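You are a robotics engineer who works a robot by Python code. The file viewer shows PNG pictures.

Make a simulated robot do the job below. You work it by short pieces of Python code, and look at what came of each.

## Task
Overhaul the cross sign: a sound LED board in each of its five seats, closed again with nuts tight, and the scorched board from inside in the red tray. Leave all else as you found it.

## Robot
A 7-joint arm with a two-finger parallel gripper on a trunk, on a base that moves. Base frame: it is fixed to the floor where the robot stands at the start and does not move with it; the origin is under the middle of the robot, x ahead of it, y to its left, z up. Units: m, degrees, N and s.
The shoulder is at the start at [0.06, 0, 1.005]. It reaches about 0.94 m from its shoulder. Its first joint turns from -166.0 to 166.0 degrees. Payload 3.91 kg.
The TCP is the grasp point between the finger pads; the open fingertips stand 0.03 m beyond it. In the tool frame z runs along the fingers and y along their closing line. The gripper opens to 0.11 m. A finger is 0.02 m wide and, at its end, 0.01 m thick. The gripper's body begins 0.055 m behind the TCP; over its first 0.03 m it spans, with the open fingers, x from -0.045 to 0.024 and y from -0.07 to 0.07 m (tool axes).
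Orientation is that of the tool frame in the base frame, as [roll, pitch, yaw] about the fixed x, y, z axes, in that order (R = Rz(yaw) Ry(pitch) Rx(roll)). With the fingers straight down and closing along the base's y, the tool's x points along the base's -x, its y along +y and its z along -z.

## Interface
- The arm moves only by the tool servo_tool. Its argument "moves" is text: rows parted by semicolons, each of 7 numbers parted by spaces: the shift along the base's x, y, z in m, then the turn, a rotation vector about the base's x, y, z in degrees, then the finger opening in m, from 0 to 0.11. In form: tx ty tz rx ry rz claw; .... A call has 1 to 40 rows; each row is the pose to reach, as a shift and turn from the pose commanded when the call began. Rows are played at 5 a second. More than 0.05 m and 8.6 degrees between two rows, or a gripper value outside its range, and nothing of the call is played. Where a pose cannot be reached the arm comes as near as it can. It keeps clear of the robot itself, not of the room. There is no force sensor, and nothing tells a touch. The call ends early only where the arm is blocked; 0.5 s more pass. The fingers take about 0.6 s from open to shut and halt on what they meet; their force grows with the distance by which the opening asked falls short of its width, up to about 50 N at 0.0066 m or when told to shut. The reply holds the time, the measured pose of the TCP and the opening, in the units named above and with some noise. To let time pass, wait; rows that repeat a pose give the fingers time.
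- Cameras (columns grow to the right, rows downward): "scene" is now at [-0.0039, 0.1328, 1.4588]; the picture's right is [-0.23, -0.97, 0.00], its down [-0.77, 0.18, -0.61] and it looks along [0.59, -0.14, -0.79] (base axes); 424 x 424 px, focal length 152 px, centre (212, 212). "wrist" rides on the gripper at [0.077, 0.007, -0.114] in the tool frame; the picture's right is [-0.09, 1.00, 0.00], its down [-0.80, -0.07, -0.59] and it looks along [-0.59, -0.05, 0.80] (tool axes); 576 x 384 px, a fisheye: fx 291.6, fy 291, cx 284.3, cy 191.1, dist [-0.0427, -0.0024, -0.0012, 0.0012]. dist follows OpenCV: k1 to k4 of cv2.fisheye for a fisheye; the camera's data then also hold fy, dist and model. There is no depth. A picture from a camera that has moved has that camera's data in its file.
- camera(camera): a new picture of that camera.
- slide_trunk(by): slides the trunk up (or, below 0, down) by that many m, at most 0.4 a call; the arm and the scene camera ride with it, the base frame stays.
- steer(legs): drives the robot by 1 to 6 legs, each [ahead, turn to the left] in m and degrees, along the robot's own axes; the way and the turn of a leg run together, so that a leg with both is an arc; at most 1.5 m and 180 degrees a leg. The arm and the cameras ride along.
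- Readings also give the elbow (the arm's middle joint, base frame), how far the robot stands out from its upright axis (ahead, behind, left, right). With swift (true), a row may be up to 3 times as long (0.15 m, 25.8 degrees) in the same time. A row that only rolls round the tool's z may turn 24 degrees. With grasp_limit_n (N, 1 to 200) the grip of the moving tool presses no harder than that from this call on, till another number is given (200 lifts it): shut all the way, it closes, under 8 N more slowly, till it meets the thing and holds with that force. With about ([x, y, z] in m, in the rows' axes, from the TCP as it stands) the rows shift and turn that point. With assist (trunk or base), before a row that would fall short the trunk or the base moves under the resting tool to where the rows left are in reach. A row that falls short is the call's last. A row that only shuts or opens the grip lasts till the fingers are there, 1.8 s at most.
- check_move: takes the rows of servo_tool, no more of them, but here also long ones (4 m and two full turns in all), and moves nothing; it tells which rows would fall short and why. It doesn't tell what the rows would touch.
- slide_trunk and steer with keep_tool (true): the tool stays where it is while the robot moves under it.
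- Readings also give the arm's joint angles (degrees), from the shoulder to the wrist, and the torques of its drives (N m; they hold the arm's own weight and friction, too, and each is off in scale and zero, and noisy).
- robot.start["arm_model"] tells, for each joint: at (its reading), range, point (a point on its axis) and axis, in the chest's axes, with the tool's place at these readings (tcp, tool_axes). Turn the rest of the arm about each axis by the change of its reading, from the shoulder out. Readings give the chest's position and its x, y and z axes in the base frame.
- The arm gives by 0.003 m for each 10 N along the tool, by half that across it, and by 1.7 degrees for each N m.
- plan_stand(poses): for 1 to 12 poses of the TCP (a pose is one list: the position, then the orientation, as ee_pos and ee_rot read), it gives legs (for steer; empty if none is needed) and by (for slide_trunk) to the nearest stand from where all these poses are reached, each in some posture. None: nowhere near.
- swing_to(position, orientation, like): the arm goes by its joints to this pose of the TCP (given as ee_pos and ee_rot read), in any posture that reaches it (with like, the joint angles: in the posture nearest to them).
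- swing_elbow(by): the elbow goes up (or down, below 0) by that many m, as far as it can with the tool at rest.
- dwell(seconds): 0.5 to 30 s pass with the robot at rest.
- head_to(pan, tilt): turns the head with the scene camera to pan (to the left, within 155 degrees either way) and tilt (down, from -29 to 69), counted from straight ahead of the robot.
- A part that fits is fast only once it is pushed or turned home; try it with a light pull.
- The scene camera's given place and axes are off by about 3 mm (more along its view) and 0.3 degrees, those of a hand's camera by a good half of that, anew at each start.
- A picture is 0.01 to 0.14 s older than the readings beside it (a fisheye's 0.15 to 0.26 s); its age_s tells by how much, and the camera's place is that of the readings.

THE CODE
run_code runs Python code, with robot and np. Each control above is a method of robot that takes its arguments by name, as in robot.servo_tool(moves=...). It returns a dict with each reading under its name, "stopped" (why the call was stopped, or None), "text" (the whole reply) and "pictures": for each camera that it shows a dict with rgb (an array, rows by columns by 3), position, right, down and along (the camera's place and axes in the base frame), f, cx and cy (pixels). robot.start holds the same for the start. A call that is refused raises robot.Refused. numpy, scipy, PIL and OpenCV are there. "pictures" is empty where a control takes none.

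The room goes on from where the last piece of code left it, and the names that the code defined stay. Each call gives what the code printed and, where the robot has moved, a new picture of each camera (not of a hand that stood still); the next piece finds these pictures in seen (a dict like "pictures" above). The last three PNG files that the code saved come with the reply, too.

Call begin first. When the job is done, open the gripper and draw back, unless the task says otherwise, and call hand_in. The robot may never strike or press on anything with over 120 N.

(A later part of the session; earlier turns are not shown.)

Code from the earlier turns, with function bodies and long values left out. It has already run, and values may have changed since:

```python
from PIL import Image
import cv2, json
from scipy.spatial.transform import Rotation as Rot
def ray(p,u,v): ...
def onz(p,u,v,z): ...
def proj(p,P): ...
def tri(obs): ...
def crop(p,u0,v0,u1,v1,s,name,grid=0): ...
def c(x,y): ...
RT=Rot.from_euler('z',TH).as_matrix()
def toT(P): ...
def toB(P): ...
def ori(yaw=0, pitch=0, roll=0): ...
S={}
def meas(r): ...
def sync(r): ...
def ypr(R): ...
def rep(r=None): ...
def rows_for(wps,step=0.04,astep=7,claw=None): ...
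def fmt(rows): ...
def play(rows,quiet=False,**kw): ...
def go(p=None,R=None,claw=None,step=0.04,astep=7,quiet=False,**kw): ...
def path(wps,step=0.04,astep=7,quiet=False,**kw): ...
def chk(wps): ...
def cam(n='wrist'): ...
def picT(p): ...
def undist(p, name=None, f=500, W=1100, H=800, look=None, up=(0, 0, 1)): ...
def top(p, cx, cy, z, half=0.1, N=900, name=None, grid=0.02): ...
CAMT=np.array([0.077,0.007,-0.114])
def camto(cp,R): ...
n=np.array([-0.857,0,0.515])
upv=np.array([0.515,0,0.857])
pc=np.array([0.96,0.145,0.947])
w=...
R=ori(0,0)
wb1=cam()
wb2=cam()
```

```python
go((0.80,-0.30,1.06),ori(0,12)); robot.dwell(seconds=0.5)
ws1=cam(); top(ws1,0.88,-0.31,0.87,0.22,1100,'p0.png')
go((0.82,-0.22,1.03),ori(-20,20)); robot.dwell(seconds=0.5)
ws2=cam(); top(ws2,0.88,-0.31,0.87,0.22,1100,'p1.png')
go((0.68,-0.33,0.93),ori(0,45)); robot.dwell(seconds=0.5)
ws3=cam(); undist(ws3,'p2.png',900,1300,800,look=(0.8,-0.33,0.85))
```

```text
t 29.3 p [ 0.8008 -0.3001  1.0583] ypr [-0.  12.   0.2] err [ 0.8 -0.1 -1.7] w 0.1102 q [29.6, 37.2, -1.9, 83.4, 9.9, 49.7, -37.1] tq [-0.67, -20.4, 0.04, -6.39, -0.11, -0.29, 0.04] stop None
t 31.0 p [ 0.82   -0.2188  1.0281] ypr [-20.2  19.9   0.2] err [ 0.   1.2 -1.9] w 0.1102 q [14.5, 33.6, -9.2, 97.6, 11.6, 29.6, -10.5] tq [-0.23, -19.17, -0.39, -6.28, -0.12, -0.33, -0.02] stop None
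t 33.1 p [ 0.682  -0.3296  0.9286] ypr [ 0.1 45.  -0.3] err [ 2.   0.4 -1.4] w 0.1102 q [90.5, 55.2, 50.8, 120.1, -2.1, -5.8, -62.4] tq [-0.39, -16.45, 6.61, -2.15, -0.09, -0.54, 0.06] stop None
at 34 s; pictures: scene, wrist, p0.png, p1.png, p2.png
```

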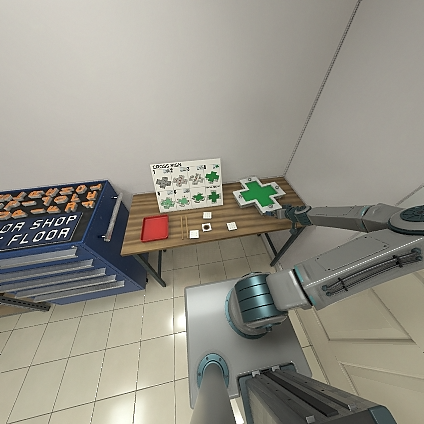

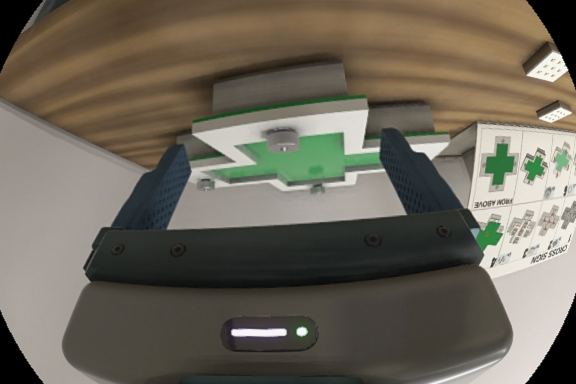

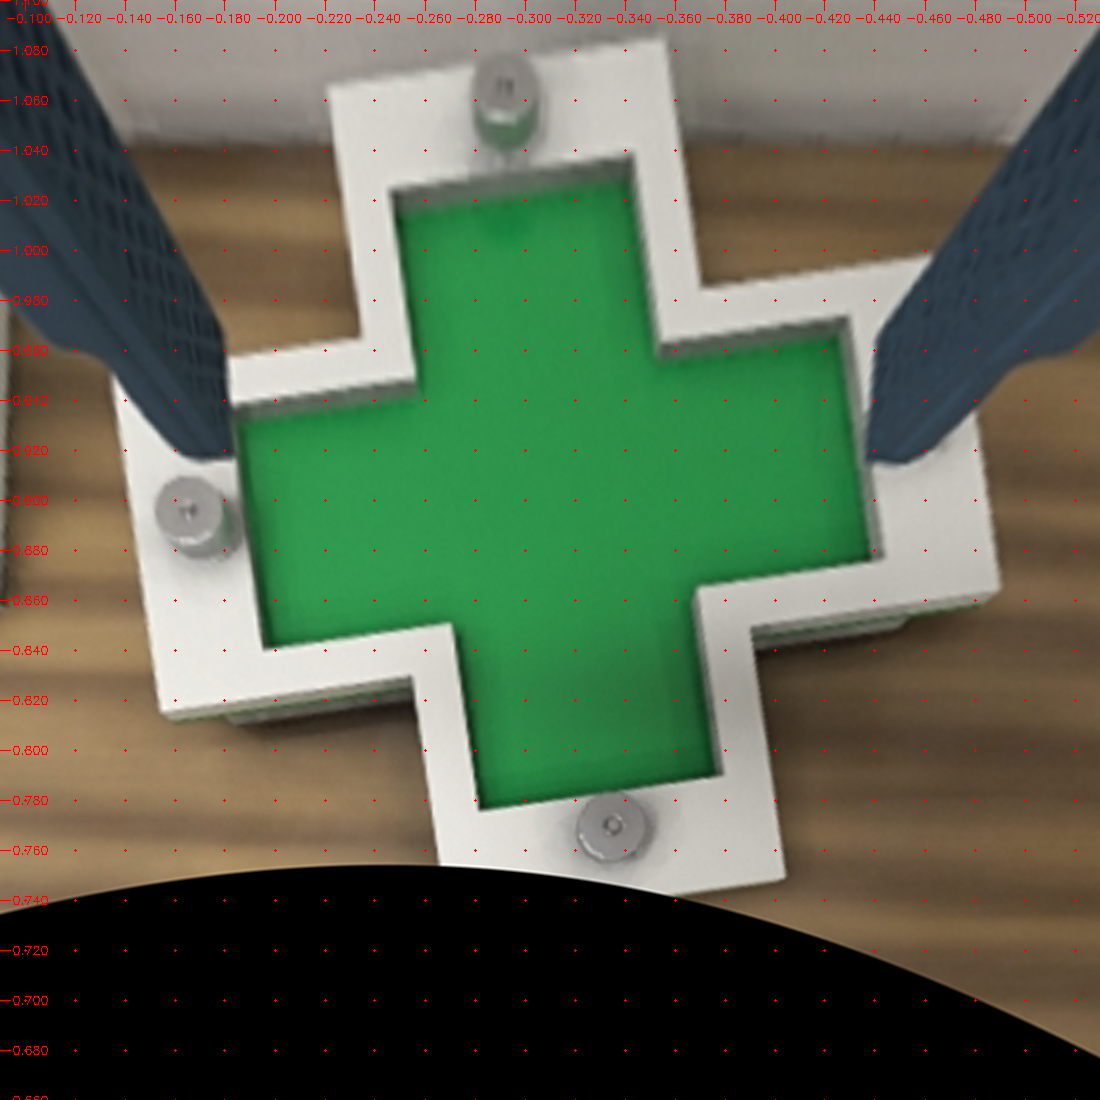

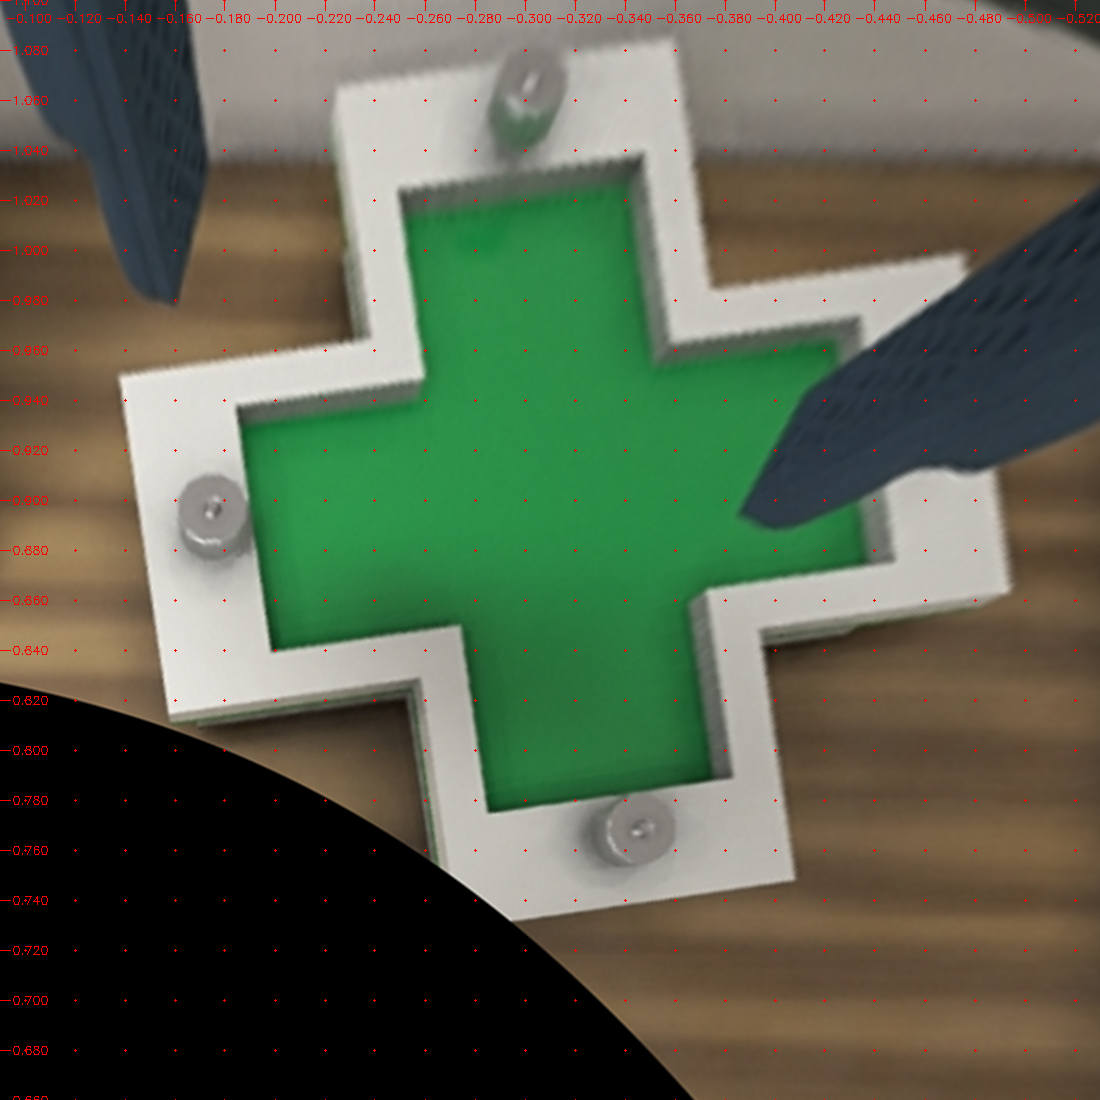

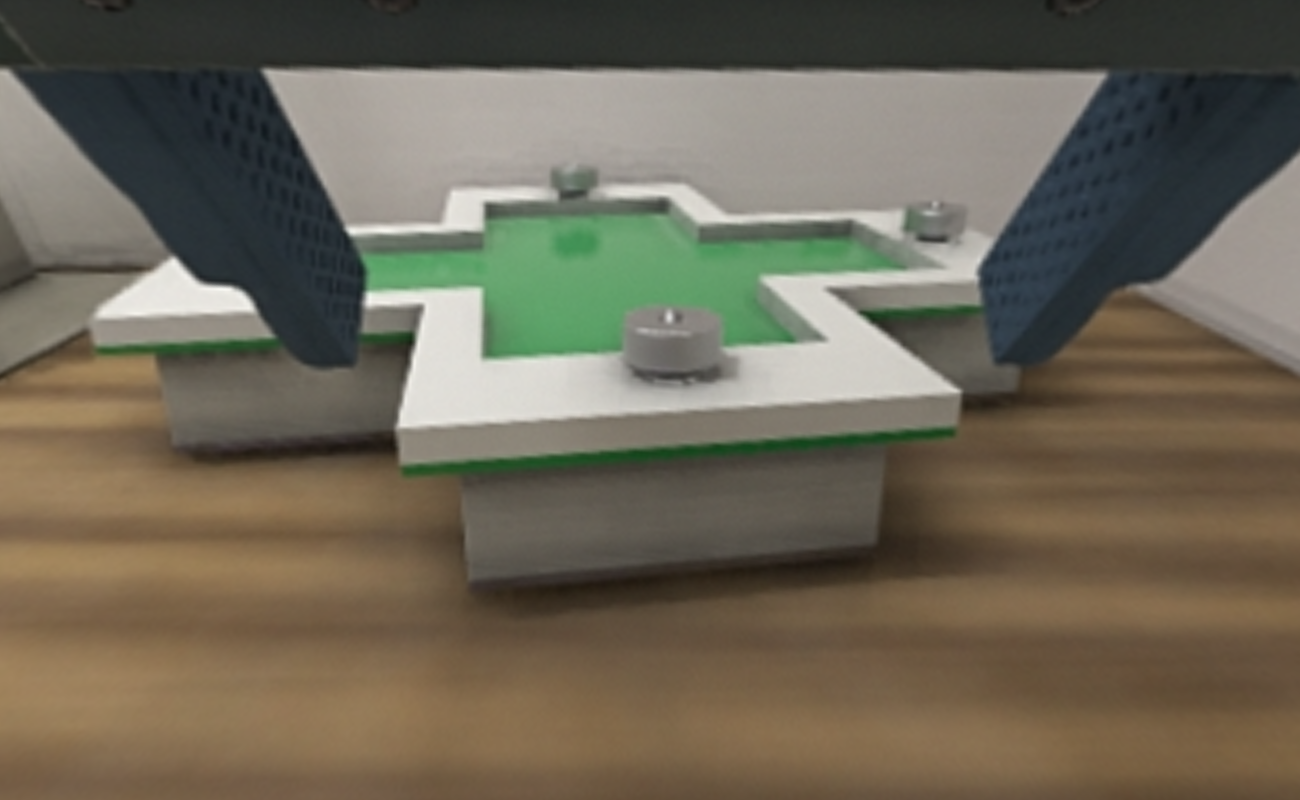

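```python
AM=robot.start['arm_model']
AX=np.array(AM['axis']);AX/=np.linalg.norm(AX,axis=1,keepdims=True);PT=np.array(AM['point']);AT=np.array(AM['at']);RG=np.array(AM['range'])
TA=np.array(AM['tool_axes']).T
def rodr(a,t):
    K=np.array([[0,-a[2],a[1]],[a[2],0,-a[0]],[-a[1],a[0],0]]);return np.eye(3)+np.sin(t)*K+(1-np.cos(t))*K@K
def fk(q,ch):
    R=ch[1].copy();t=ch[0].copy();pts=[];axs=[]
    for i in range(7):
        pts.append(R@PT[i]+t);axs.append(R@AX[i])
        Ri=rodr(AX[i],np.radians(q[i]-AT[i]));t=R@(PT[i]-Ri@PT[i])+t;R=R@Ri
    return R@AM['tcp']+t,R@TA,np.array(pts),np.array(axs)
def chest(r): return toT(np.array(r['chest position'])),RT.T@np.array(r['chest axes']).T
r=robot.dwell(seconds=1); rep(r)
p,R,pts,axs=fk(r['joint angles'],chest(r)); print(p,ypr(R));print(pts, toT(r['elbow']))
p,R,pts,axs=fk(np.zeros(7),(np.zeros(3),np.eye(3)));print(p,R,pts,axs)
go((0.68,-0.25,1.03),ori(0,20))
r=robot.swing_elbow(by=0.2); print(r['text'])
```

```text
t 34.6 p [ 0.6819 -0.3295  0.9282] ypr [-0.1 45.   0.1] err [ 1.9  0.5 -1.8] w 0.1102 q [90.4, 55.1, 50.7, 120.1, -1.9, -5.8, -62.2] tq [-0.48, -16.76, 7.12, -2.19, -0.19, -0.43, 0.02] stop None
[ 0.6802 -0.3296  0.9291] [-0.224  45.0222  0.1498]
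[[ 0.2611 -0.0012  0.9651]
 [ 0.2611 -0.0013  1.1251]
 [ 0.26   -0.0947  1.1903]
 [ 0.2862 -0.3269  1.3228]
 [ 0.3756 -0.3508  1.2492]
 [ 0.5352 -0.3295  1.074 ]
 [ 0.5847 -0.3296  1.0245]] [ 0.2866 -0.3279  1.3235]
[0.0599 0.0001 0.935 ] [[ 1.     -0.0002  0.0001]
 [ 0.0002  1.      0.    ]
 [-0.0001 -0.      1.    ]] [[ 0.06    0.     -0.1599]
 [ 0.06    0.      0.0001]
 [ 0.0599  0.      0.114 ]
 [ 0.0978  0.      0.38  ]
 [ 0.0599  0.0001  0.492 ]
 [ 0.0599  0.0001  0.73  ]
 [ 0.0599  0.      0.8   ]] [[ 0.      0.     -1.    ]
 [ 0.0001  1.      0.    ]
 [-0.      0.0001  1.    ]
 [-0.0001  1.     -0.0001]
 [ 0.0001  0.      1.    ]
 [-0.0002  1.      0.    ]
 [ 0.0001  0.      1.    ]]
t 35.9 p [ 0.6805 -0.2506  1.0292] ypr [-0.2 19.9 -0.3] err [ 0.5 -0.6 -0.8] w 0.1102 q [53.2, 22.7, 21.8, 118.5, 6.7, 23.8, -40.1] tq [-0.33, -14.52, 2.05, -5.12, -0.11, -0.24, 0.05] stop None
time: 36.3
ee_pos: [0.6052, -0.3993, 1.0289]
ee_rot: [-179.9, 19.9, 166.8]
gripper_width: 0.1102
joint angles: [53.3, 22.7, 21.9, 118.5, 6.6, 23.8, -40.1]
joint torques: [-0.32, -13.84, 1.85, -5.34, -0.02, -0.36, -0.03]
elbow: [0.3377, -0.2195, 1.4607]
out of reach, approached as far as the arm can: row 1
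trunk travel left (down, up): [-0.57, 0.04]
robot x, y, heading: [0.1968, -0.0483, -13.4]
stands out: [0.504, 0.25, 0.258, 0.315]
chest position: [0.1956, -0.0469, 1.1251]
chest axes: [[0.9722, -0.2342, 0.0], [0.2342, 0.9722, 0.0002], [0.0, -0.0002, 1.0]]
head pan, tilt: [-10.0, 50.0]
at 36 s; pictures: scene, wrist
```

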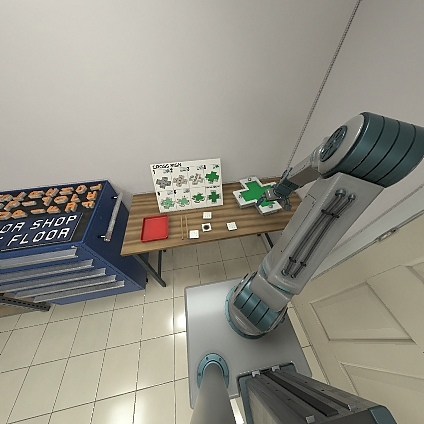

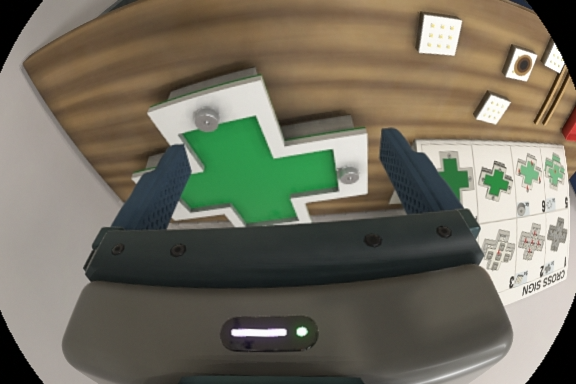

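```python
sync(r)
chk([((0.62,-0.1,1.25),ori(20,30)),((0.50,0.25,1.38),ori(70,90))])
path([((0.62,-0.1,1.25),ori(20,30)),((0.50,0.25,1.38),ori(70,90))])
robot.head_to(pan=0,tilt=35)
g1=cam('scene'); crop(g1,110,110,350,310,5,'p0.png')
Rr=S['R']@Rot.from_euler('z',90,degrees=True).as_matrix()
chk([(None,Rr)])
```

```text
every row is in reach
t 41.1 p [0.5015 0.251  1.3814] ypr [-17.7  89.9  87.6] err [1.5 1.  1.4] w 0.1102 q [-0.9, -31.6, 11.9, 141.9, 107.5, 63.5, -113.1] tq [-0.24, 1.76, -1.57, -7.11, 0.72, 0.48, -0.03] stop None
every row is in reach
at 42 s; pictures: scene, wrist, p0.png
```

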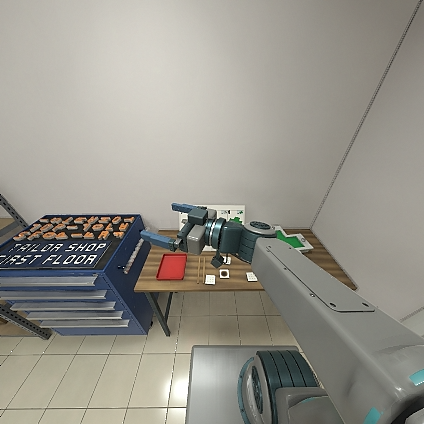

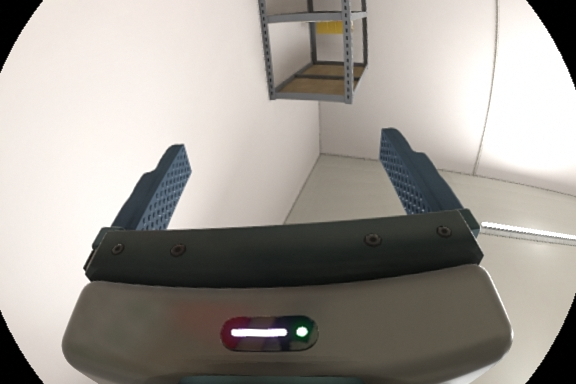

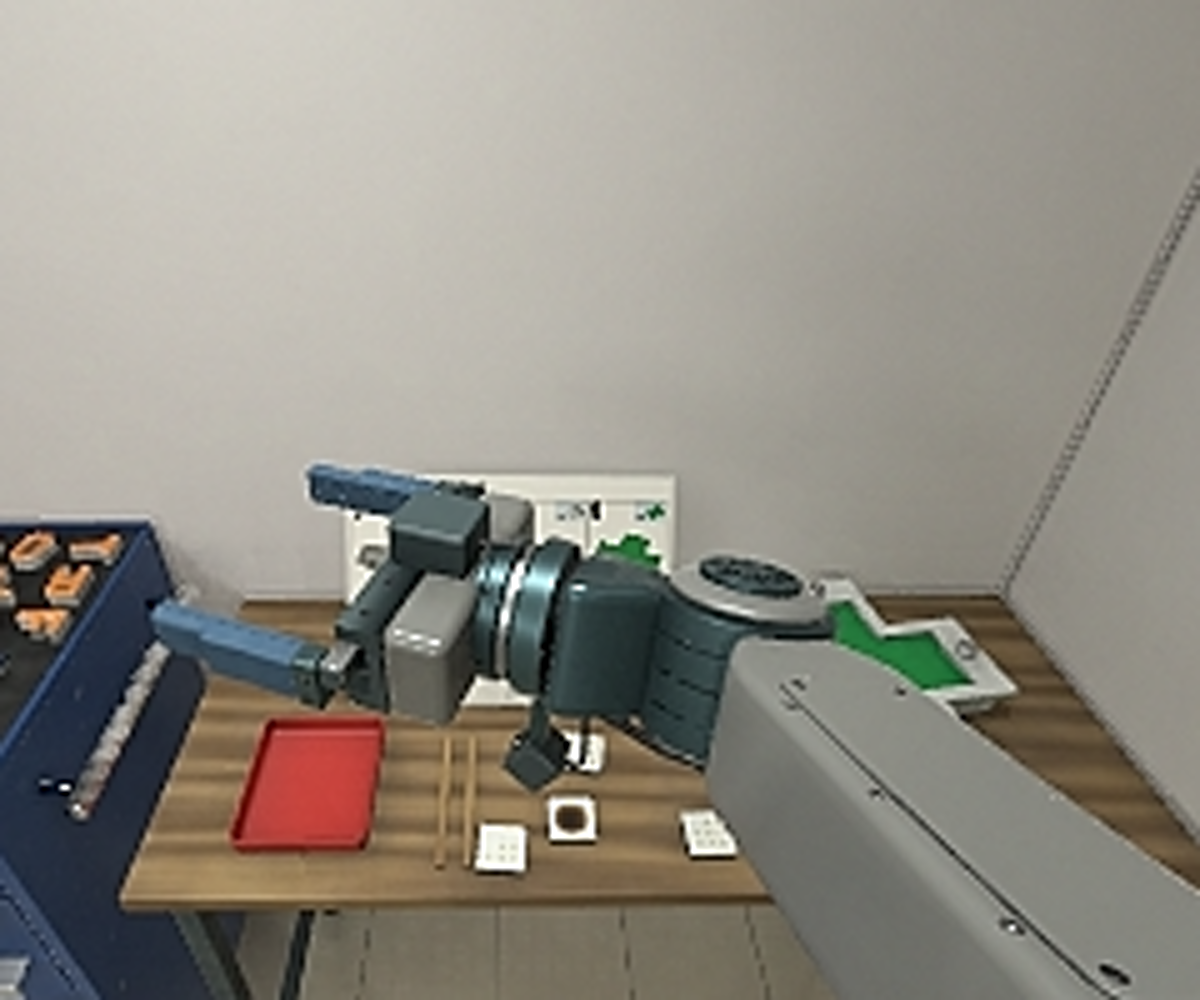

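```python
def planeview(p,O,ex,ey,xr,yr,s=0.0003,grid=0.02):
    xs=np.arange(xr[0],xr[1],s);ys=np.arange(yr[0],yr[1],s)
    X,Y=np.meshgrid(xs,ys)
    m=proj(p,O+X[...,None]*ex+Y[...,None]*ey).astype(np.float32)
    o=cv2.remap(p['rgb'],m[...,0],m[...,1],cv2.INTER_CUBIC)
    gx=np.arange(np.ceil(xr[0]/grid),np.floor(xr[1]/grid)+1)*grid;gy=np.arange(np.ceil(yr[0]/grid),np.floor(yr[1]/grid)+1)*grid
    for x in gx:
        u=int((x-xr[0])/s);cv2.putText(o,'%g'%round(x*1000,1),(u-10,14),0,.4,(255,0,0),1)
        for y in gy: cv2.circle(o,(u,int((y-yr[0])/s)),1,(255,0,0),-1)
    for y in gy: cv2.putText(o,'%g'%round(y*1000,1),(2,int((y-yr[0])/s)+4),0,.4,(255,0,0),1)
    return o
c0=g1['position']; print(c0)
cen=np.array([0.47,0.15,1.40]); v=c0-cen; v/=np.linalg.norm(v)
z=np.cross(v,[0,0,1.]);z/=np.linalg.norm(z); z*=np.sign(z[1])
x=-v; y=np.cross(z,x); R1=np.stack([x,y,z],1)
go(cen+0.07*z,R1,claw=0.02); robot.dwell(seconds=0.5)
g2=cam('scene'); p,R=meas(S['r'])
Image.fromarray(planeview(g2,p,-R[:,2],-R[:,1],(-0.05,0.25),(-0.11,0.11))).save('p0.png')
R2=R1@Rot.from_euler('z',90,degrees=True).as_matrix()
go(None,R2,astep=15); robot.dwell(seconds=0.5)
g3=cam('scene'); p,R=meas(S['r'])
Image.fromarray(planeview(g3,p,-R[:,2],R[:,0],(-0.05,0.25),(-0.11,0.13))).save('p1.png')
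```

```text
[0.214  0.149  1.6041]
t 44.2 p [0.4712 0.2199 1.4015] ypr [-179.9   38.7  -90. ] err [ 1.5 -0.1  1.5] w 0.0202 q [0.7, -26.1, 3.9, 135.8, 92.4, 88.3, -161.1] tq [-1.07, 0.2, -0.89, -6.9, 0.97, 0.32, -0.02] stop None
t 46.4 p [0.4703 0.2214 1.4014] ypr [ 0.2 51.5 89.7] err [0.5 1.4 1.4] w 0.0202 q [-0.4, -26.2, 3.2, 135.7, 92.2, 87.6, -71.0] tq [-0.73, 0.0, -0.71, -6.9, 0.93, 0.43, -0.01] stop None
at 47 s; pictures: scene, wrist, p0.png, p1.png
```

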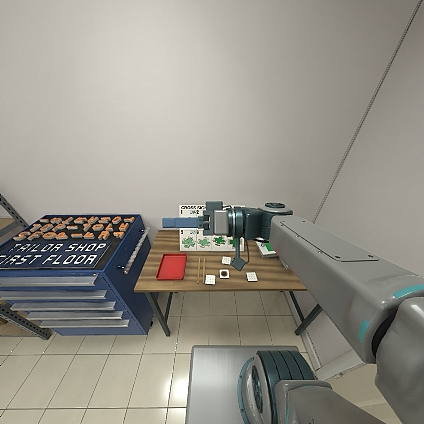

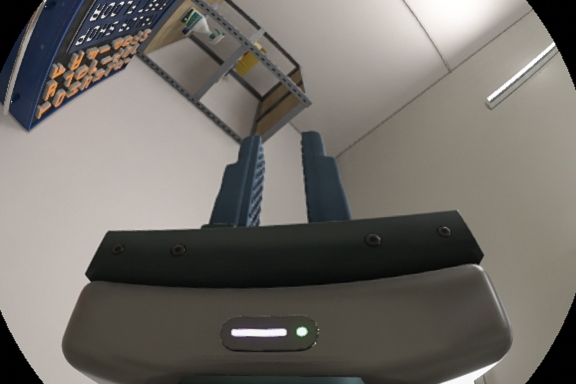

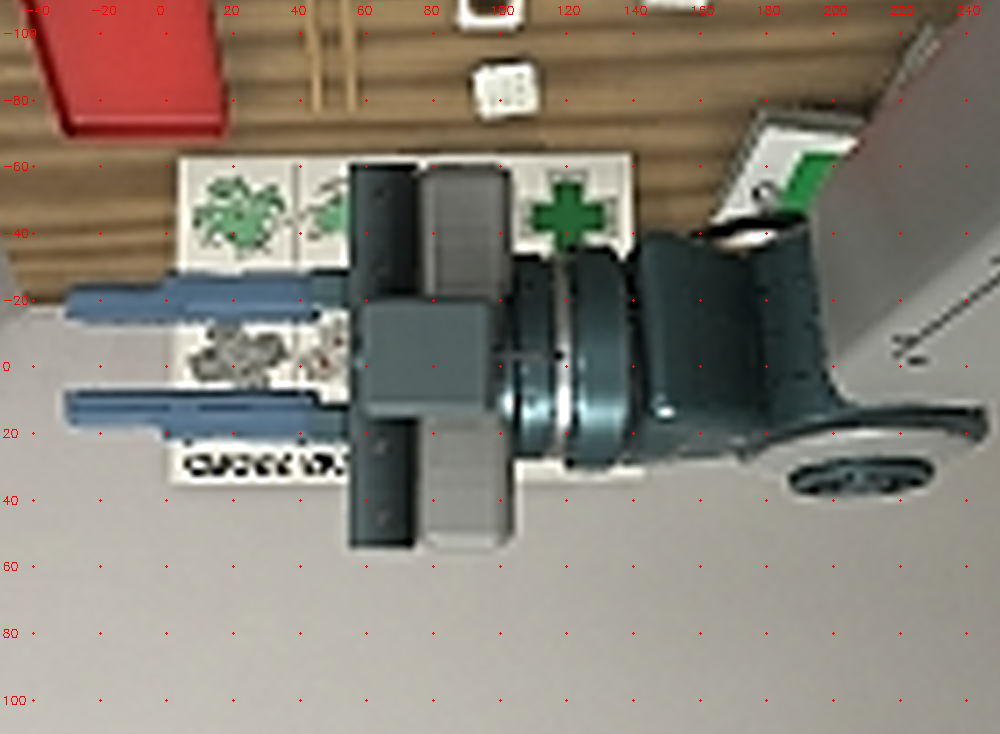

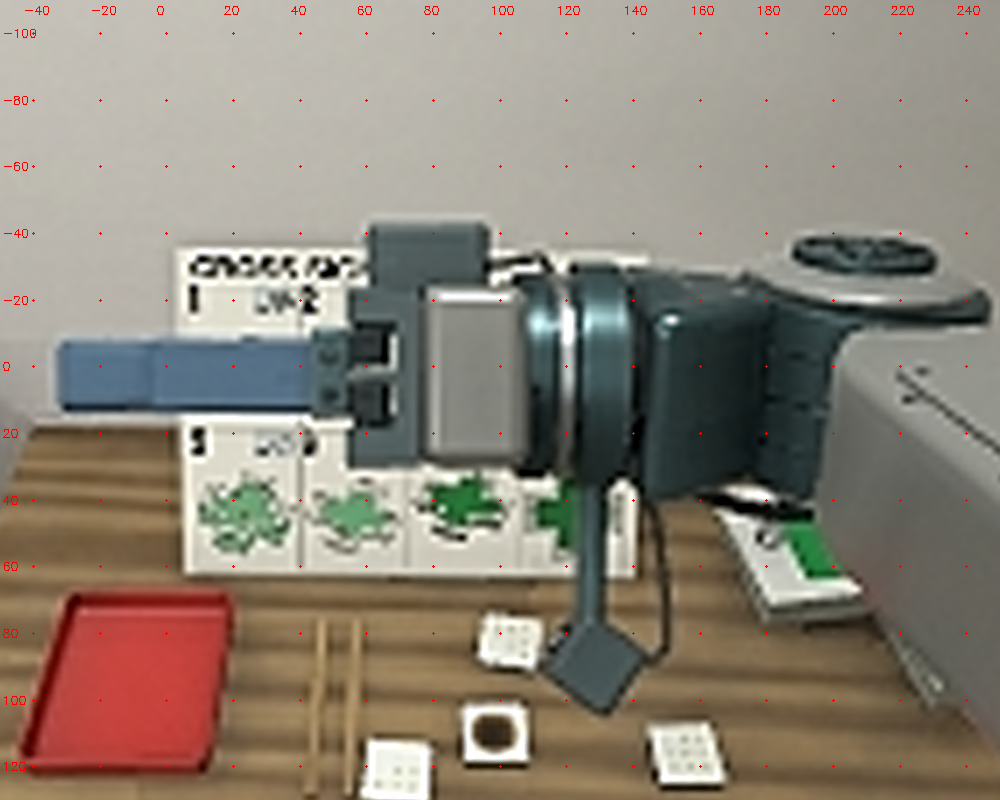

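```python
def still(n='wrist',t=0.6):
    r=robot.dwell(seconds=t); S['r']=r
    rr=robot.camera(camera=n); w=picT(rr['pictures'][n])
    w['tp'],w['tR']=meas(rr) if 'ee_pos' in rr else meas(r)
    return w
path([((0.55,0.1,1.25),ori(30,45)),((0.72,0.05,1.05),ori(0,0),0.11)])
CAL=[]
for pos,R in [((0.74,0.07,0.99),ori(0,0)),((0.74,0.07,0.93),ori(0,0)),((0.73,0.06,0.97),ori(60,0)),((0.73,0.07,0.97),ori(110,0)),((0.74,0.06,0.97),ori(-60,0)),((0.74,0.06,0.97),ori(-110,0)),((0.70,0.06,0.97),ori(0,15)),((0.76,0.09,0.97),ori(0,-12))]:
    if abs(ypr(R)[0]-ypr(S['R'])[0])>150: go(None,ori(0,0),astep=8,quiet=True)
    go(pos,R,astep=8); CAL.append(still())
Image.fromarray(np.vstack([np.hstack([CAL[2*i]['rgb'][:260],CAL[2*i+1]['rgb'][:260]]) for i in range(4)])).save('p0.png')
```

```text
t 51.3 p [0.7206 0.0504 1.0479] ypr [ 0.1 -0.  -0.2] err [ 0.6  0.4 -2.1] w 0.1095 q [21.8, 26.0, 35.9, 110.3, -19.8, 49.8, 23.8] tq [-0.71, -14.24, 2.52, -5.58, -0.2, -0.08, -0.02] stop None
t 52.3 p [0.7411 0.0708 0.9916] ypr [ 0.2 -0.  -0.1] err [1.1 0.8 1.6] w 0.1095 q [15.4, 34.0, 31.5, 108.2, -24.7, 44.6, 29.1] tq [-0.1, -17.07, 3.41, -4.61, -0.07, -0.12, -0.02] stop None
t 53.7 p [0.7388 0.0712 0.9302] ypr [ 0.2 -0.  -0.1] err [-1.2  1.2  0.2] w 0.1095 q [11.9, 39.9, 26.9, 109.6, -28.7, 37.2, 32.4] tq [-0.87, -17.96, 2.81, -3.89, -0.19, -0.1, 0.06] stop None
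t 56.4 p [0.73   0.0619 0.9706] ypr [60.1 -0.1  0.3] err [0.  1.9 0.6] w 0.1095 q [26.2, 39.7, 44.7, 111.0, -38.7, 45.8, -20.0] tq [-1.02, -15.99, 4.33, -4.5, -0.05, 0.0, 0.05] stop None
t 58.7 p [0.7301 0.0724 0.97  ] ypr [110.    0.1   0.2] err [0.1 2.4 0. ] w 0.1095 q [31.8, 45.4, 55.2, 110.9, -48.7, 51.1, -61.3] tq [-0.38, -16.26, 6.1, -3.59, -0.06, -0.11, 0.05] stop None
t 64.6 p [0.7412 0.0611 0.9707] ypr [-60.1   0.1   0.1] err [1.2 1.1 0.7] w 0.1095 q [3.8, 33.1, 14.8, 109.3, -12.8, 39.1, 78.5] tq [-1.04, -17.11, 1.52, -5.04, -0.05, -0.12, 0.03] stop None
t 66.9 p [0.7398 0.061  0.9695] ypr [-110.1   -0.    -0.1] err [-0.2  1.  -0.5] w 0.1095 q [-5.7, 32.6, 2.6, 109.0, -2.1, 38.6, 119.3] tq [-0.87, -17.06, 0.26, -5.05, -0.05, 0.0, 0.0] stop None
t 70.7 p [0.6997 0.0617 0.9704] ypr [ 0.3 15.  -0.2] err [-0.3  1.7  0.4] w 0.1095 q [7.9, 25.2, 20.3, 127.2, -38.9, 17.6, 44.9] tq [-0.84, -13.76, 1.43, -4.28, -0.09, -0.15, 0.07] stop None
t 72.5 p [0.76   0.0919 0.9692] ypr [ -0.3 -11.9  -0.1] err [ 0.   1.9 -0.8] w 0.1095 q [12.8, 44.9, 33.3, 94.8, -23.3, 59.9, 28.7] tq [-0.03, -19.55, 4.06, -4.58, -0.14, 0.1, -0.01] stop None
at 73 s; pictures: scene, wrist, p0.png
```

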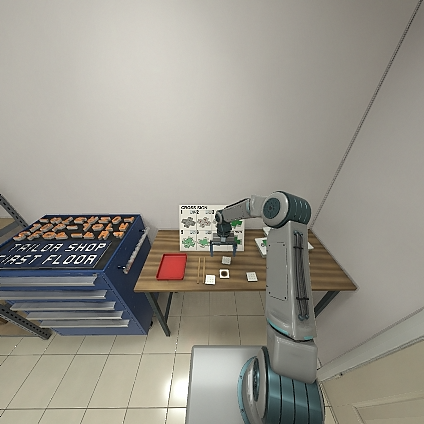

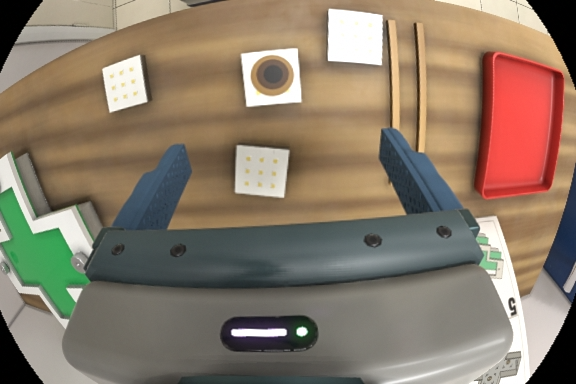

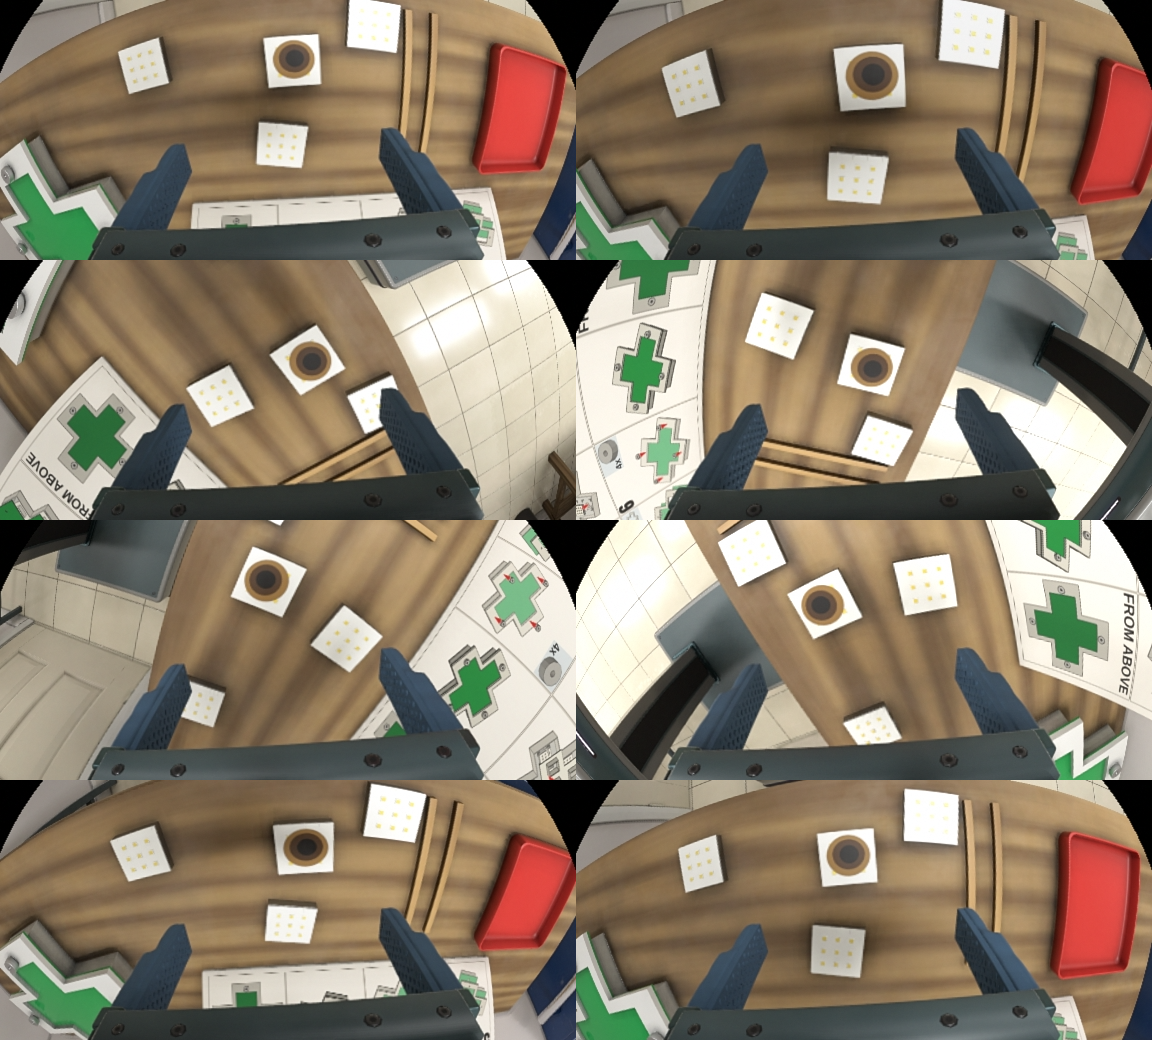

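```python
from scipy.optimize import least_squares
from scipy.ndimage import map_coordinates, gaussian_filter
for w in CAL[:4]:
    print(w['tR'].T@(w['position']-w['tp']), w['tR'].T@w['along'], w['tR'].T@w['right'])
def corr(w,e):
    # apply mounting correction e (3 shift, 3 rotvec, in camera axes)
    q=dict(w); M=np.array([w['right'],w['down'],w['along']])
    q['position']=w['position']+e[:3]@M
    M2=Rot.from_rotvec(e[3:6]).as_matrix().T@M
    q['right'],q['down'],q['along']=M2
    return q
def findedge(w,P,Tn,Nn,rng=4,pol=0,chan=None,thr=8):
    # P points, Tn tangents, Nn outward normals (3D); pol=-1: gets darker outward
    im=w['rgb'].astype(float); im=im.mean(2) if chan is None else im@np.array(chan,float)
    a=proj(w,P);t=proj(w,P+1e-4*Tn)-a;t/=np.linalg.norm(t,axis=1,keepdims=True)
    n=np.stack([-t[:,1],t[:,0]],1); sg=np.sign(((proj(w,P+1e-4*Nn)-a)*n).sum(1)); n*=sg[:,None]
    ss=np.arange(-rng-1,rng+1.01,0.25)
    pr=0
    for d in(-1,0,1):
        pts=a[:,None]+d*t[:,None]+ss[None,:,None]*n[:,None]
        pr=pr+map_coordinates(im,[pts[...,1],pts[...,0]],order=1,mode='nearest')/3
    g=np.zeros_like(pr); g[:,4:-4]=(pr[:,6:-2]-pr[:,2:-6])
    g=np.abs(g) if pol==0 else g*pol
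    k=g.argmax(1); ok=(g.max(1)>thr)&(k>4)&(k<len(ss)-5)&(a[:,0]>5)&(a[:,0]<570)&(a[:,1]>3)&(a[:,1]<380)
    off=np.zeros(len(P))
    for i in np.where(ok)[0]:
        sl=slice(max(k[i]-4,0),k[i]+5); ww=np.maximum(g[i,sl]-0.4*g[i,k[i]],0); off[i]=(ww*ss[sl]).sum()/ww.sum()
    return a+off[:,None]*n,n,ok
def polypts(V,n=8,m=0.12):
    # V: polygon, counter-clockwise seen from above
    V=np.array(V);W=np.roll(V,-1,0);f=np.linspace(m,1-m,n)
    P=(V[:,None]+(W-V)[:,None]*f[None,:,None]).reshape(-1,3)
    T=np.repeat((W-V)/np.linalg.norm(W-V,axis=1,keepdims=True),n,0)
    return P,T,np.cross(T,[0,0,1.])
def Rz(a): return Rot.from_euler('z',a,degrees=True).as_matrix()
def sq(x,y,z,a,h): return np.array([[h,-h,0],[h,h,0],[-h,h,0],[-h,-h,0]])@Rz(a).T+[x,y,z]
def handmask(w,uv):
    im=w['rgb'].astype(int); u=np.clip(uv[:,0].round().astype(int),0,575);v=np.clip(uv[:,1].round().astype(int),0,383)
    m=((im[...,2]-im[...,0]>12)).astype(np.uint8); m[205:]=1; m=cv2.dilate(m,np.ones((9,9),np.uint8))
    return m[v,u]==0
B0=np.array([[0.698,-0.071,1.5],[0.81,0.062,-10],[0.717,0.083,0],[0.681,0.162,-5]])
x=np.r_[np.zeros(6),0.828,0.025,B0.ravel()]
def bmodel(x):
    L=[polypts(sq(b[0],b[1],x[6],b[2],x[7])) for b in x[8:].reshape(-1,3)]
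    return [np.vstack([l[i] for l in L]) for i in range(3)]
for rng in(6,4,2.5,2):
    ob=[]
    for w in CAL:
        uv,n,ok=findedge(corr(w,x[:6]),*bmodel(x),rng=rng,pol=-1,chan=(0,0,1),thr=25); ok&=handmask(w,uv); ob.append((uv,n,ok))
    def res(x):
        P=bmodel(x)[0]
        return np.concatenate([((proj(corr(w,x[:6]),P)-uv)*n).sum(1)[ok] for w,(uv,n,ok) in zip(CAL,ob)]+[x[:3]/0.002*.5,x[3:6]/0.003*.5])
    s=least_squares(res,x,loss='soft_l1',f_scale=0.4,x_scale=np.r_[[.001]*3,[.003]*3,.001,.001,[.001,.001,1]*4]); x=s.x
    print(len(s.fun),np.sqrt((s.fun**2).mean()),x[:3]*1000,np.degrees(x[3:6]),x[6:8])
print(x[8:].reshape(-1,3)); EC=x[:6].copy(); BRD=x[8:].reshape(-1,3).copy(); ZB=x[6]
for w,(uv,n,ok) in zip(CAL,ob):
    d=((proj(corr(w,x[:6]),bmodel(x)[0])-uv)*n).sum(1)[ok]; print(np.linalg.lstsq(n[ok],d,rcond=None)[0],d.std())
```

```text
[ 0.0781  0.0066 -0.1127] [-0.593  -0.051   0.8036] [-0.0891  0.996  -0.0024]
[ 0.0763  0.0062 -0.1137] [-0.5922 -0.0514  0.8043] [-0.0872  0.9963 -0.0005]
[ 0.077   0.0044 -0.1147] [-0.5929 -0.0502  0.8037] [-0.0851  0.9963 -0.0004]
[ 0.0777  0.0068 -0.1135] [-0.592  -0.0508  0.8043] [-0.0873  0.9962 -0.0011]
862 0.5165658522239078 [ 2.0473  1.0249 -0.2131] [-0.0661 -0.0676 -0.1831] [0.8332 0.0252]
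860 0.5187998785518959 [ 2.0712  1.1196 -0.349 ] [-0.0583 -0.0656 -0.2045] [0.8332 0.0252]
860 0.5189709688824742 [ 2.0567  1.1205 -0.3366] [-0.0574 -0.0626 -0.2041] [0.8332 0.0252]
860 0.510186569220756 [ 2.0586  1.1165 -0.3363] [-0.0582 -0.0635 -0.2027] [0.8332 0.0252]
[[  0.6977  -0.0692   2.0255]
 [  0.8065   0.0627 -10.4456]
 [  0.7166   0.0814   0.0903]
 [  0.6818   0.1599  -5.0219]]
[-0.4263  1.1528] 0.8634478868894492
[0.2063 0.3101] 0.33489622229003807
[ 1.1936 -0.2834] 0.8452822177401113
[-0.0771  0.0948] 0.1722756489384051
[ 0.0036 -0.1147] 0.23117760657997882
[ 0.1032 -0.1406] 0.3031159623523386
[-0.1932 -0.2984] 0.3254364071416822
[-0.1332 -0.4082] 0.4263365765624211
at 73 s; pictures: none, as the robot has not moved
```

```python
L=[]
for i in range(8):
    rr=robot.camera(camera='wrist'); w=picT(rr['pictures']['wrist'])
    if i==0: print(rr.keys(), rr['text'])
    print(w['position'],w['along'],w['right'],rr.get('ee_pos'),rr.get('ee_rot'),rr.get('joint angles'),rr.get('time'))
for i in range(5):
    rr=robot.dwell(seconds=0.5); print(rr['ee_pos'],rr['ee_rot'],rr['joint angles'],rr['chest position'],rr['joint torques'])
```

```text
dict_keys(['stopped', 'text', 'taken', 'pictures']) taken
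[0.7073 0.0984 1.0969] [ 0.4163 -0.0546 -0.9076] [ 0.0856  0.9962 -0.0206] None None None None
[0.7073 0.0984 1.0969] [ 0.4163 -0.0546 -0.9076] [ 0.0856  0.9962 -0.0206] None None None None
[0.7073 0.0984 1.0969] [ 0.4163 -0.0546 -0.9076] [ 0.0856  0.9962 -0.0206] None None None None
[0.7073 0.0984 1.0969] [ 0.4163 -0.0546 -0.9076] [ 0.0856  0.9962 -0.0206] None None None None
[0.7073 0.0984 1.0969] [ 0.4163 -0.0546 -0.9076] [ 0.0856  0.9962 -0.0206] None None None None
[0.7073 0.0984 1.0969] [ 0.4163 -0.0546 -0.9076] [ 0.0856  0.9962 -0.0206] None None None None
[0.7073 0.0984 1.0969] [ 0.4163 -0.0546 -0.9076] [ 0.0856  0.9962 -0.0206] None None None None
[0.7073 0.0984 1.0969] [ 0.4163 -0.0546 -0.9076] [ 0.0856  0.9962 -0.0206] None None None None
[0.761, -0.0834, 0.9692] [-179.9, -11.8, 166.8] [12.9, 44.9, 33.4, 95.0, -23.4, 59.8, 28.5] [0.1973, -0.0469, 1.125] [-0.65, -19.57, 4.23, -4.76, -0.03, 0.18, 0.02]
[0.761, -0.0834, 0.9692] [-179.9, -11.8, 166.8] [12.9, 44.9, 33.4, 95.0, -23.4, 59.8, 28.5] [0.1973, -0.0469, 1.125] [-0.62, -19.3, 4.11, -4.8, -0.02, 0.17, 0.02]
[0.761, -0.0834, 0.9692] [-179.9, -11.8, 166.8] [12.9, 44.9, 33.4, 95.0, -23.4, 59.8, 28.5] [0.1973, -0.0469, 1.125] [-0.57, -19.35, 4.06, -4.8, -0.02, 0.16, 0.01]
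[0.761, -0.0834, 0.9692] [-179.9, -11.8, 166.8] [12.9, 44.9, 33.4, 95.0, -23.4, 59.8, 28.5] [0.1973, -0.0469, 1.125] [-0.54, -19.29, 4.16, -4.78, 0.0, 0.18, 0.01]
[0.761, -0.0834, 0.9692] [-179.9, -11.8, 166.8] [12.9, 44.9, 33.4, 95.0, -23.4, 59.8, 28.5] [0.1973, -0.0469, 1.125] [-0.54, -19.43, 4.15, -4.81, -0.02, 0.18, 0.01]
at 76 s; pictures: scene, wrist
```

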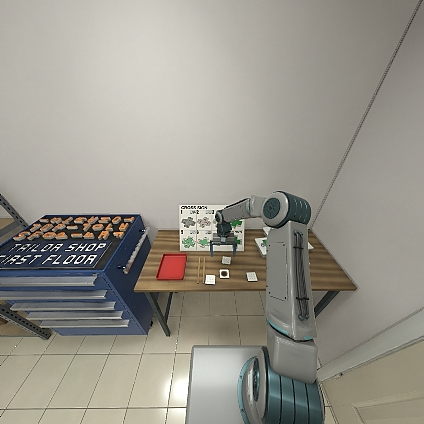

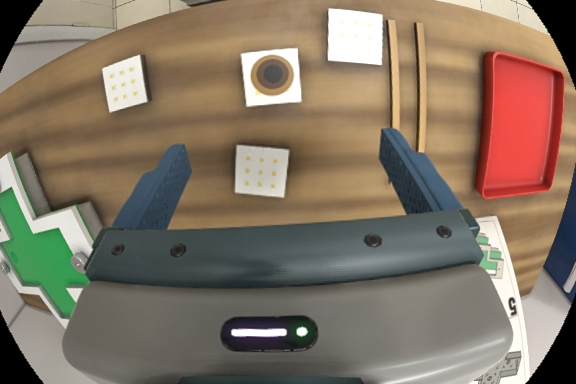

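```python
cp=np.mean([w['tR'].T@(w['position']-w['tp']) for w in CAL],0)
cM=Rot.from_matrix([w['tR'].T@np.array([w['right'],w['down'],w['along']]).T for w in CAL]).mean().as_matrix()
print(cp,cM)
for w in CAL: print((w['tR'].T@(w['position']-w['tp'])-cp)*1000, Rot.from_matrix(cM.T@w['tR'].T@np.array([w['right'],w['down'],w['along']]).T).as_rotvec(degrees=True))
def fromtool(w,tp,tR):
    q=dict(w); q['position']=tp+tR@cp; q['right'],q['down'],q['along']=(tR@cM).T; return q
def blend(w,a,b=None):
    b=a if b is None else b
    t=fromtool(w,w['tp'],w['tR']); q=dict(w); q['position']=(1-a)*w['position']+a*t['position']
    M=Rot.from_matrix([np.array([k['right'],k['down'],k['along']]).T for k in(w,t)]).mean(weights=[1-b+1e-9,b+1e-9]).as_matrix()
    q['right'],q['down'],q['along']=M.T; return q
for a,b in[(0,0),(.5,.5),(1,1),(1,0),(0,1)]:
    WS=[blend(w,a,b) for w in CAL]
    def res(x):
        P=bmodel(x)[0]
        return np.concatenate([((proj(corr(w,x[:6]),P)-uv)*n).sum(1)[ok] for w,(uv,n,ok) in zip(WS,ob)]+[x[:3]/0.002*.5,x[3:6]/0.003*.5])
    s=least_squares(res,x,loss='soft_l1',f_scale=1,x_scale=np.r_[[.001]*3,[.003]*3,.001,.001,[.001,.001,1]*4])
    print(a,b,np.sqrt((s.fun**2).mean()),s.x[:3]*1000,np.degrees(s.x[3:6]),s.x[6:8])
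```

```text
[ 0.0771  0.0062 -0.1135] [[-0.0868 -0.8007 -0.5928]
 [ 0.9962 -0.0701 -0.0513]
 [-0.0005 -0.595   0.8037]]
[0.9946 0.4124 0.8346] [-0.0145  0.0142  0.1731]
[-0.8418  0.0136 -0.1647] [ 0.043  -0.0101  0.0221]
[-0.164  -1.8031 -1.1711] [-0.0055  0.0592 -0.0778]
[0.523  0.6014 0.0222] [0.0561 0.0189 0.0411]
[ 0.1114 -0.0435  0.8568] [-0.0247 -0.0704 -0.0319]
[ 0.237   1.1802 -0.2668] [ 0.1065  0.0423 -0.1082]
[-1.4641  0.2129  0.6707] [-0.1273  0.0504 -0.025 ]
[ 0.604  -0.574  -0.7818] [-0.0337 -0.1044  0.0065]
0 0 0.5046889516907307 [ 1.9613  0.8546 -0.0289] [-0.082  -0.0104 -0.2695] [0.8331 0.0251]
0.5 0.5 0.38031560178406904 [ 2.5396  0.8473 -2.4574] [-0.0838 -0.1814 -0.0149] [0.8306 0.0256]
1 1 0.48958844988543704 [ 3.2414  1.2882 -5.9446] [-0.0766 -0.4044  0.3162] [0.8281 0.0262]
1 0 0.4483441744417388 [ 3.5603  1.9489 -3.4087] [ 0.1214 -0.5162  0.3456] [0.8297 0.0258]
0 1 0.5280704562168914 [ 1.8329  0.1428 -1.9868] [-0.2584  0.0289 -0.2607] [0.8316 0.0254]
at 76 s; pictures: none, as the robot has not moved
```

```python
WS=[blend(w,.5) for w in CAL]; nv=len(WS)
def res(y):
    x=y[:20];P=bmodel(x)[0];d=y[20:].reshape(-1,6)
    return np.concatenate([((proj(corr(w,x[:6]+e),P)-uv)*n).sum(1)[ok]/0.35 for w,e,(uv,n,ok) in zip(WS,d,ob)]+[x[:3]/0.002,x[3:6]/0.003,(d[:,:3]/0.0004).ravel(),(d[:,3:]/0.0008).ravel()])
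y=np.r_[x,np.zeros(6*nv)]
s=least_squares(res,y,loss='soft_l1',f_scale=2,x_scale=np.r_[[.001]*3,[.003]*3,.001,.001,[.001,.001,1]*4,[.001]*6*nv])
C=np.linalg.inv(s.jac.T@s.jac); sd=np.sqrt(np.diag(C))
print(np.sqrt((s.fun**2).mean()),s.x[:3]*1000,np.degrees(s.x[3:6]),s.x[6:8],sd[:3]*1000,np.degrees(sd[3:6]),sd[6:8]*1000)
EC=s.x[:6].copy(); BRD=s.x[8:20].reshape(-1,3).copy(); print(BRD)
def toolcam(w,e): return corr(fromtool(w,np.zeros(3),np.eye(3)),e)
def overlay(w,segs,box,s,name=None,col=(255,0,0)):
    u0,v0,u1,v1=box
    o=cv2.resize(np.ascontiguousarray(w['rgb'][v0:v1,u0:u1]),None,fx=s,fy=s,interpolation=cv2.INTER_CUBIC)
    for sg in segs:
        sg=np.array(sg,float); P=np.vstack([np.linspace(sg[i],sg[i+1],8) for i in range(len(sg)-1)])
        uv=(proj(w,P)-[u0,v0]+.5)*s-.5
        cv2.polylines(o,[(uv*16).astype(np.int32)],False,col,1,cv2.LINE_AA,4)
    if name: Image.fromarray(o).save(name)
    return o
def fingers(wd):
    L=[]
    for sg in(-1,1):
        a=sg*wd/2;b=sg*(wd/2+0.01)
        L+=[[(.01,a,-.03),(.01,a,.03),(.01,b,.03),(.01,b,0)],[(.01,a,.03),(-.01,a,.03),(-.01,a,-.03)]]
    return L
w=toolcam(CAL[0],EC)
Image.fromarray(np.vstack([overlay(w,fingers(0.1095),(140,110,440,200),4),overlay(toolcam(seen['wrist'],EC*0),fingers(0.1095),(140,110,440,200),4)])).save('p0.png')
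```

```text
0.4401755974778244 [ 1.4365  0.1758 -0.0278] [-0.0175  0.0457 -0.0404] [0.8302 0.0254] [0.3555 0.7874 1.4808] [0.0512 0.0977 0.1228] [1.332  0.1674]
[[  0.6969  -0.07     1.9415]
 [  0.8068   0.0626 -10.5493]
 [  0.7161   0.0816  -0.0166]
 [  0.6811   0.1608  -5.3182]]
at 76 s; pictures: p0.png
```

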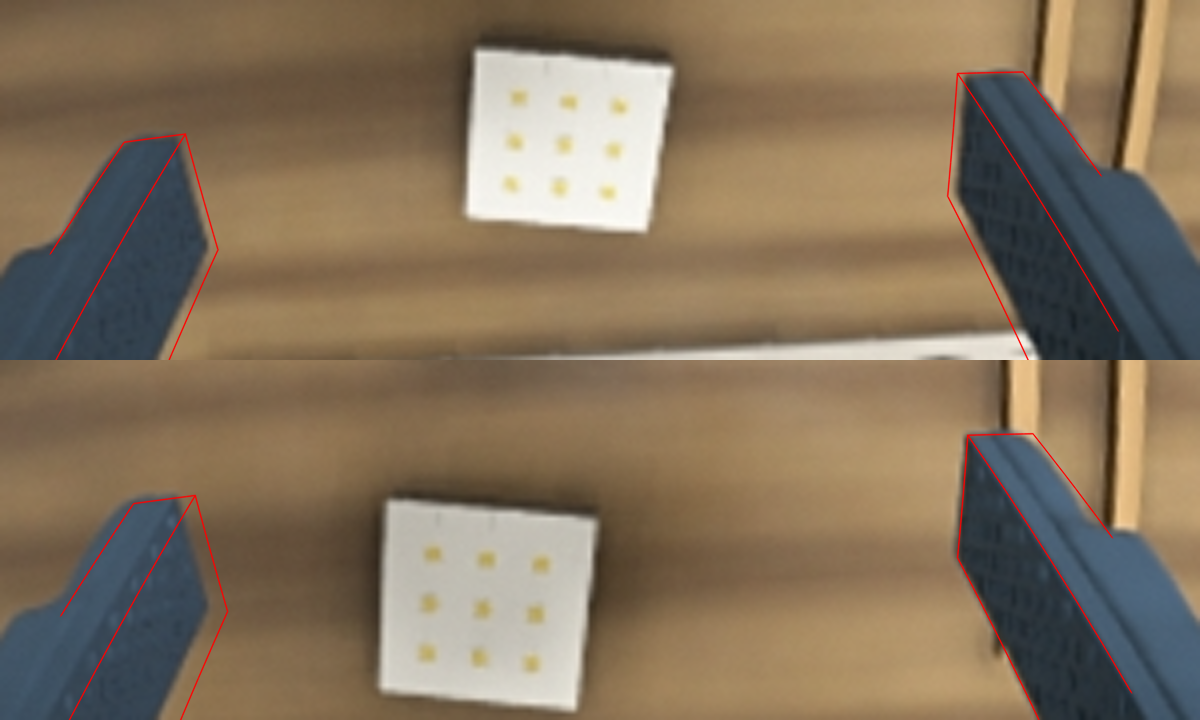

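```python
def look(t=0.5):
    w=still('wrist',t); return corr(blend(w,.5),EC)
w0=corr(picT(robot.start['pictures']['wrist']),EC)
top(w0,0.85,-0.3,0.0,0.5,1000,'p0.png',0.05)
def planeline(p,a,b):
    n=np.cross(ray(p,*a),ray(p,*b));n/=np.linalg.norm(n);return n,n@p['position']
crop(g1,280,0,424,240,4,'p1.png',10)
```

```text
at 76 s; pictures: p0.png, p1.png
```

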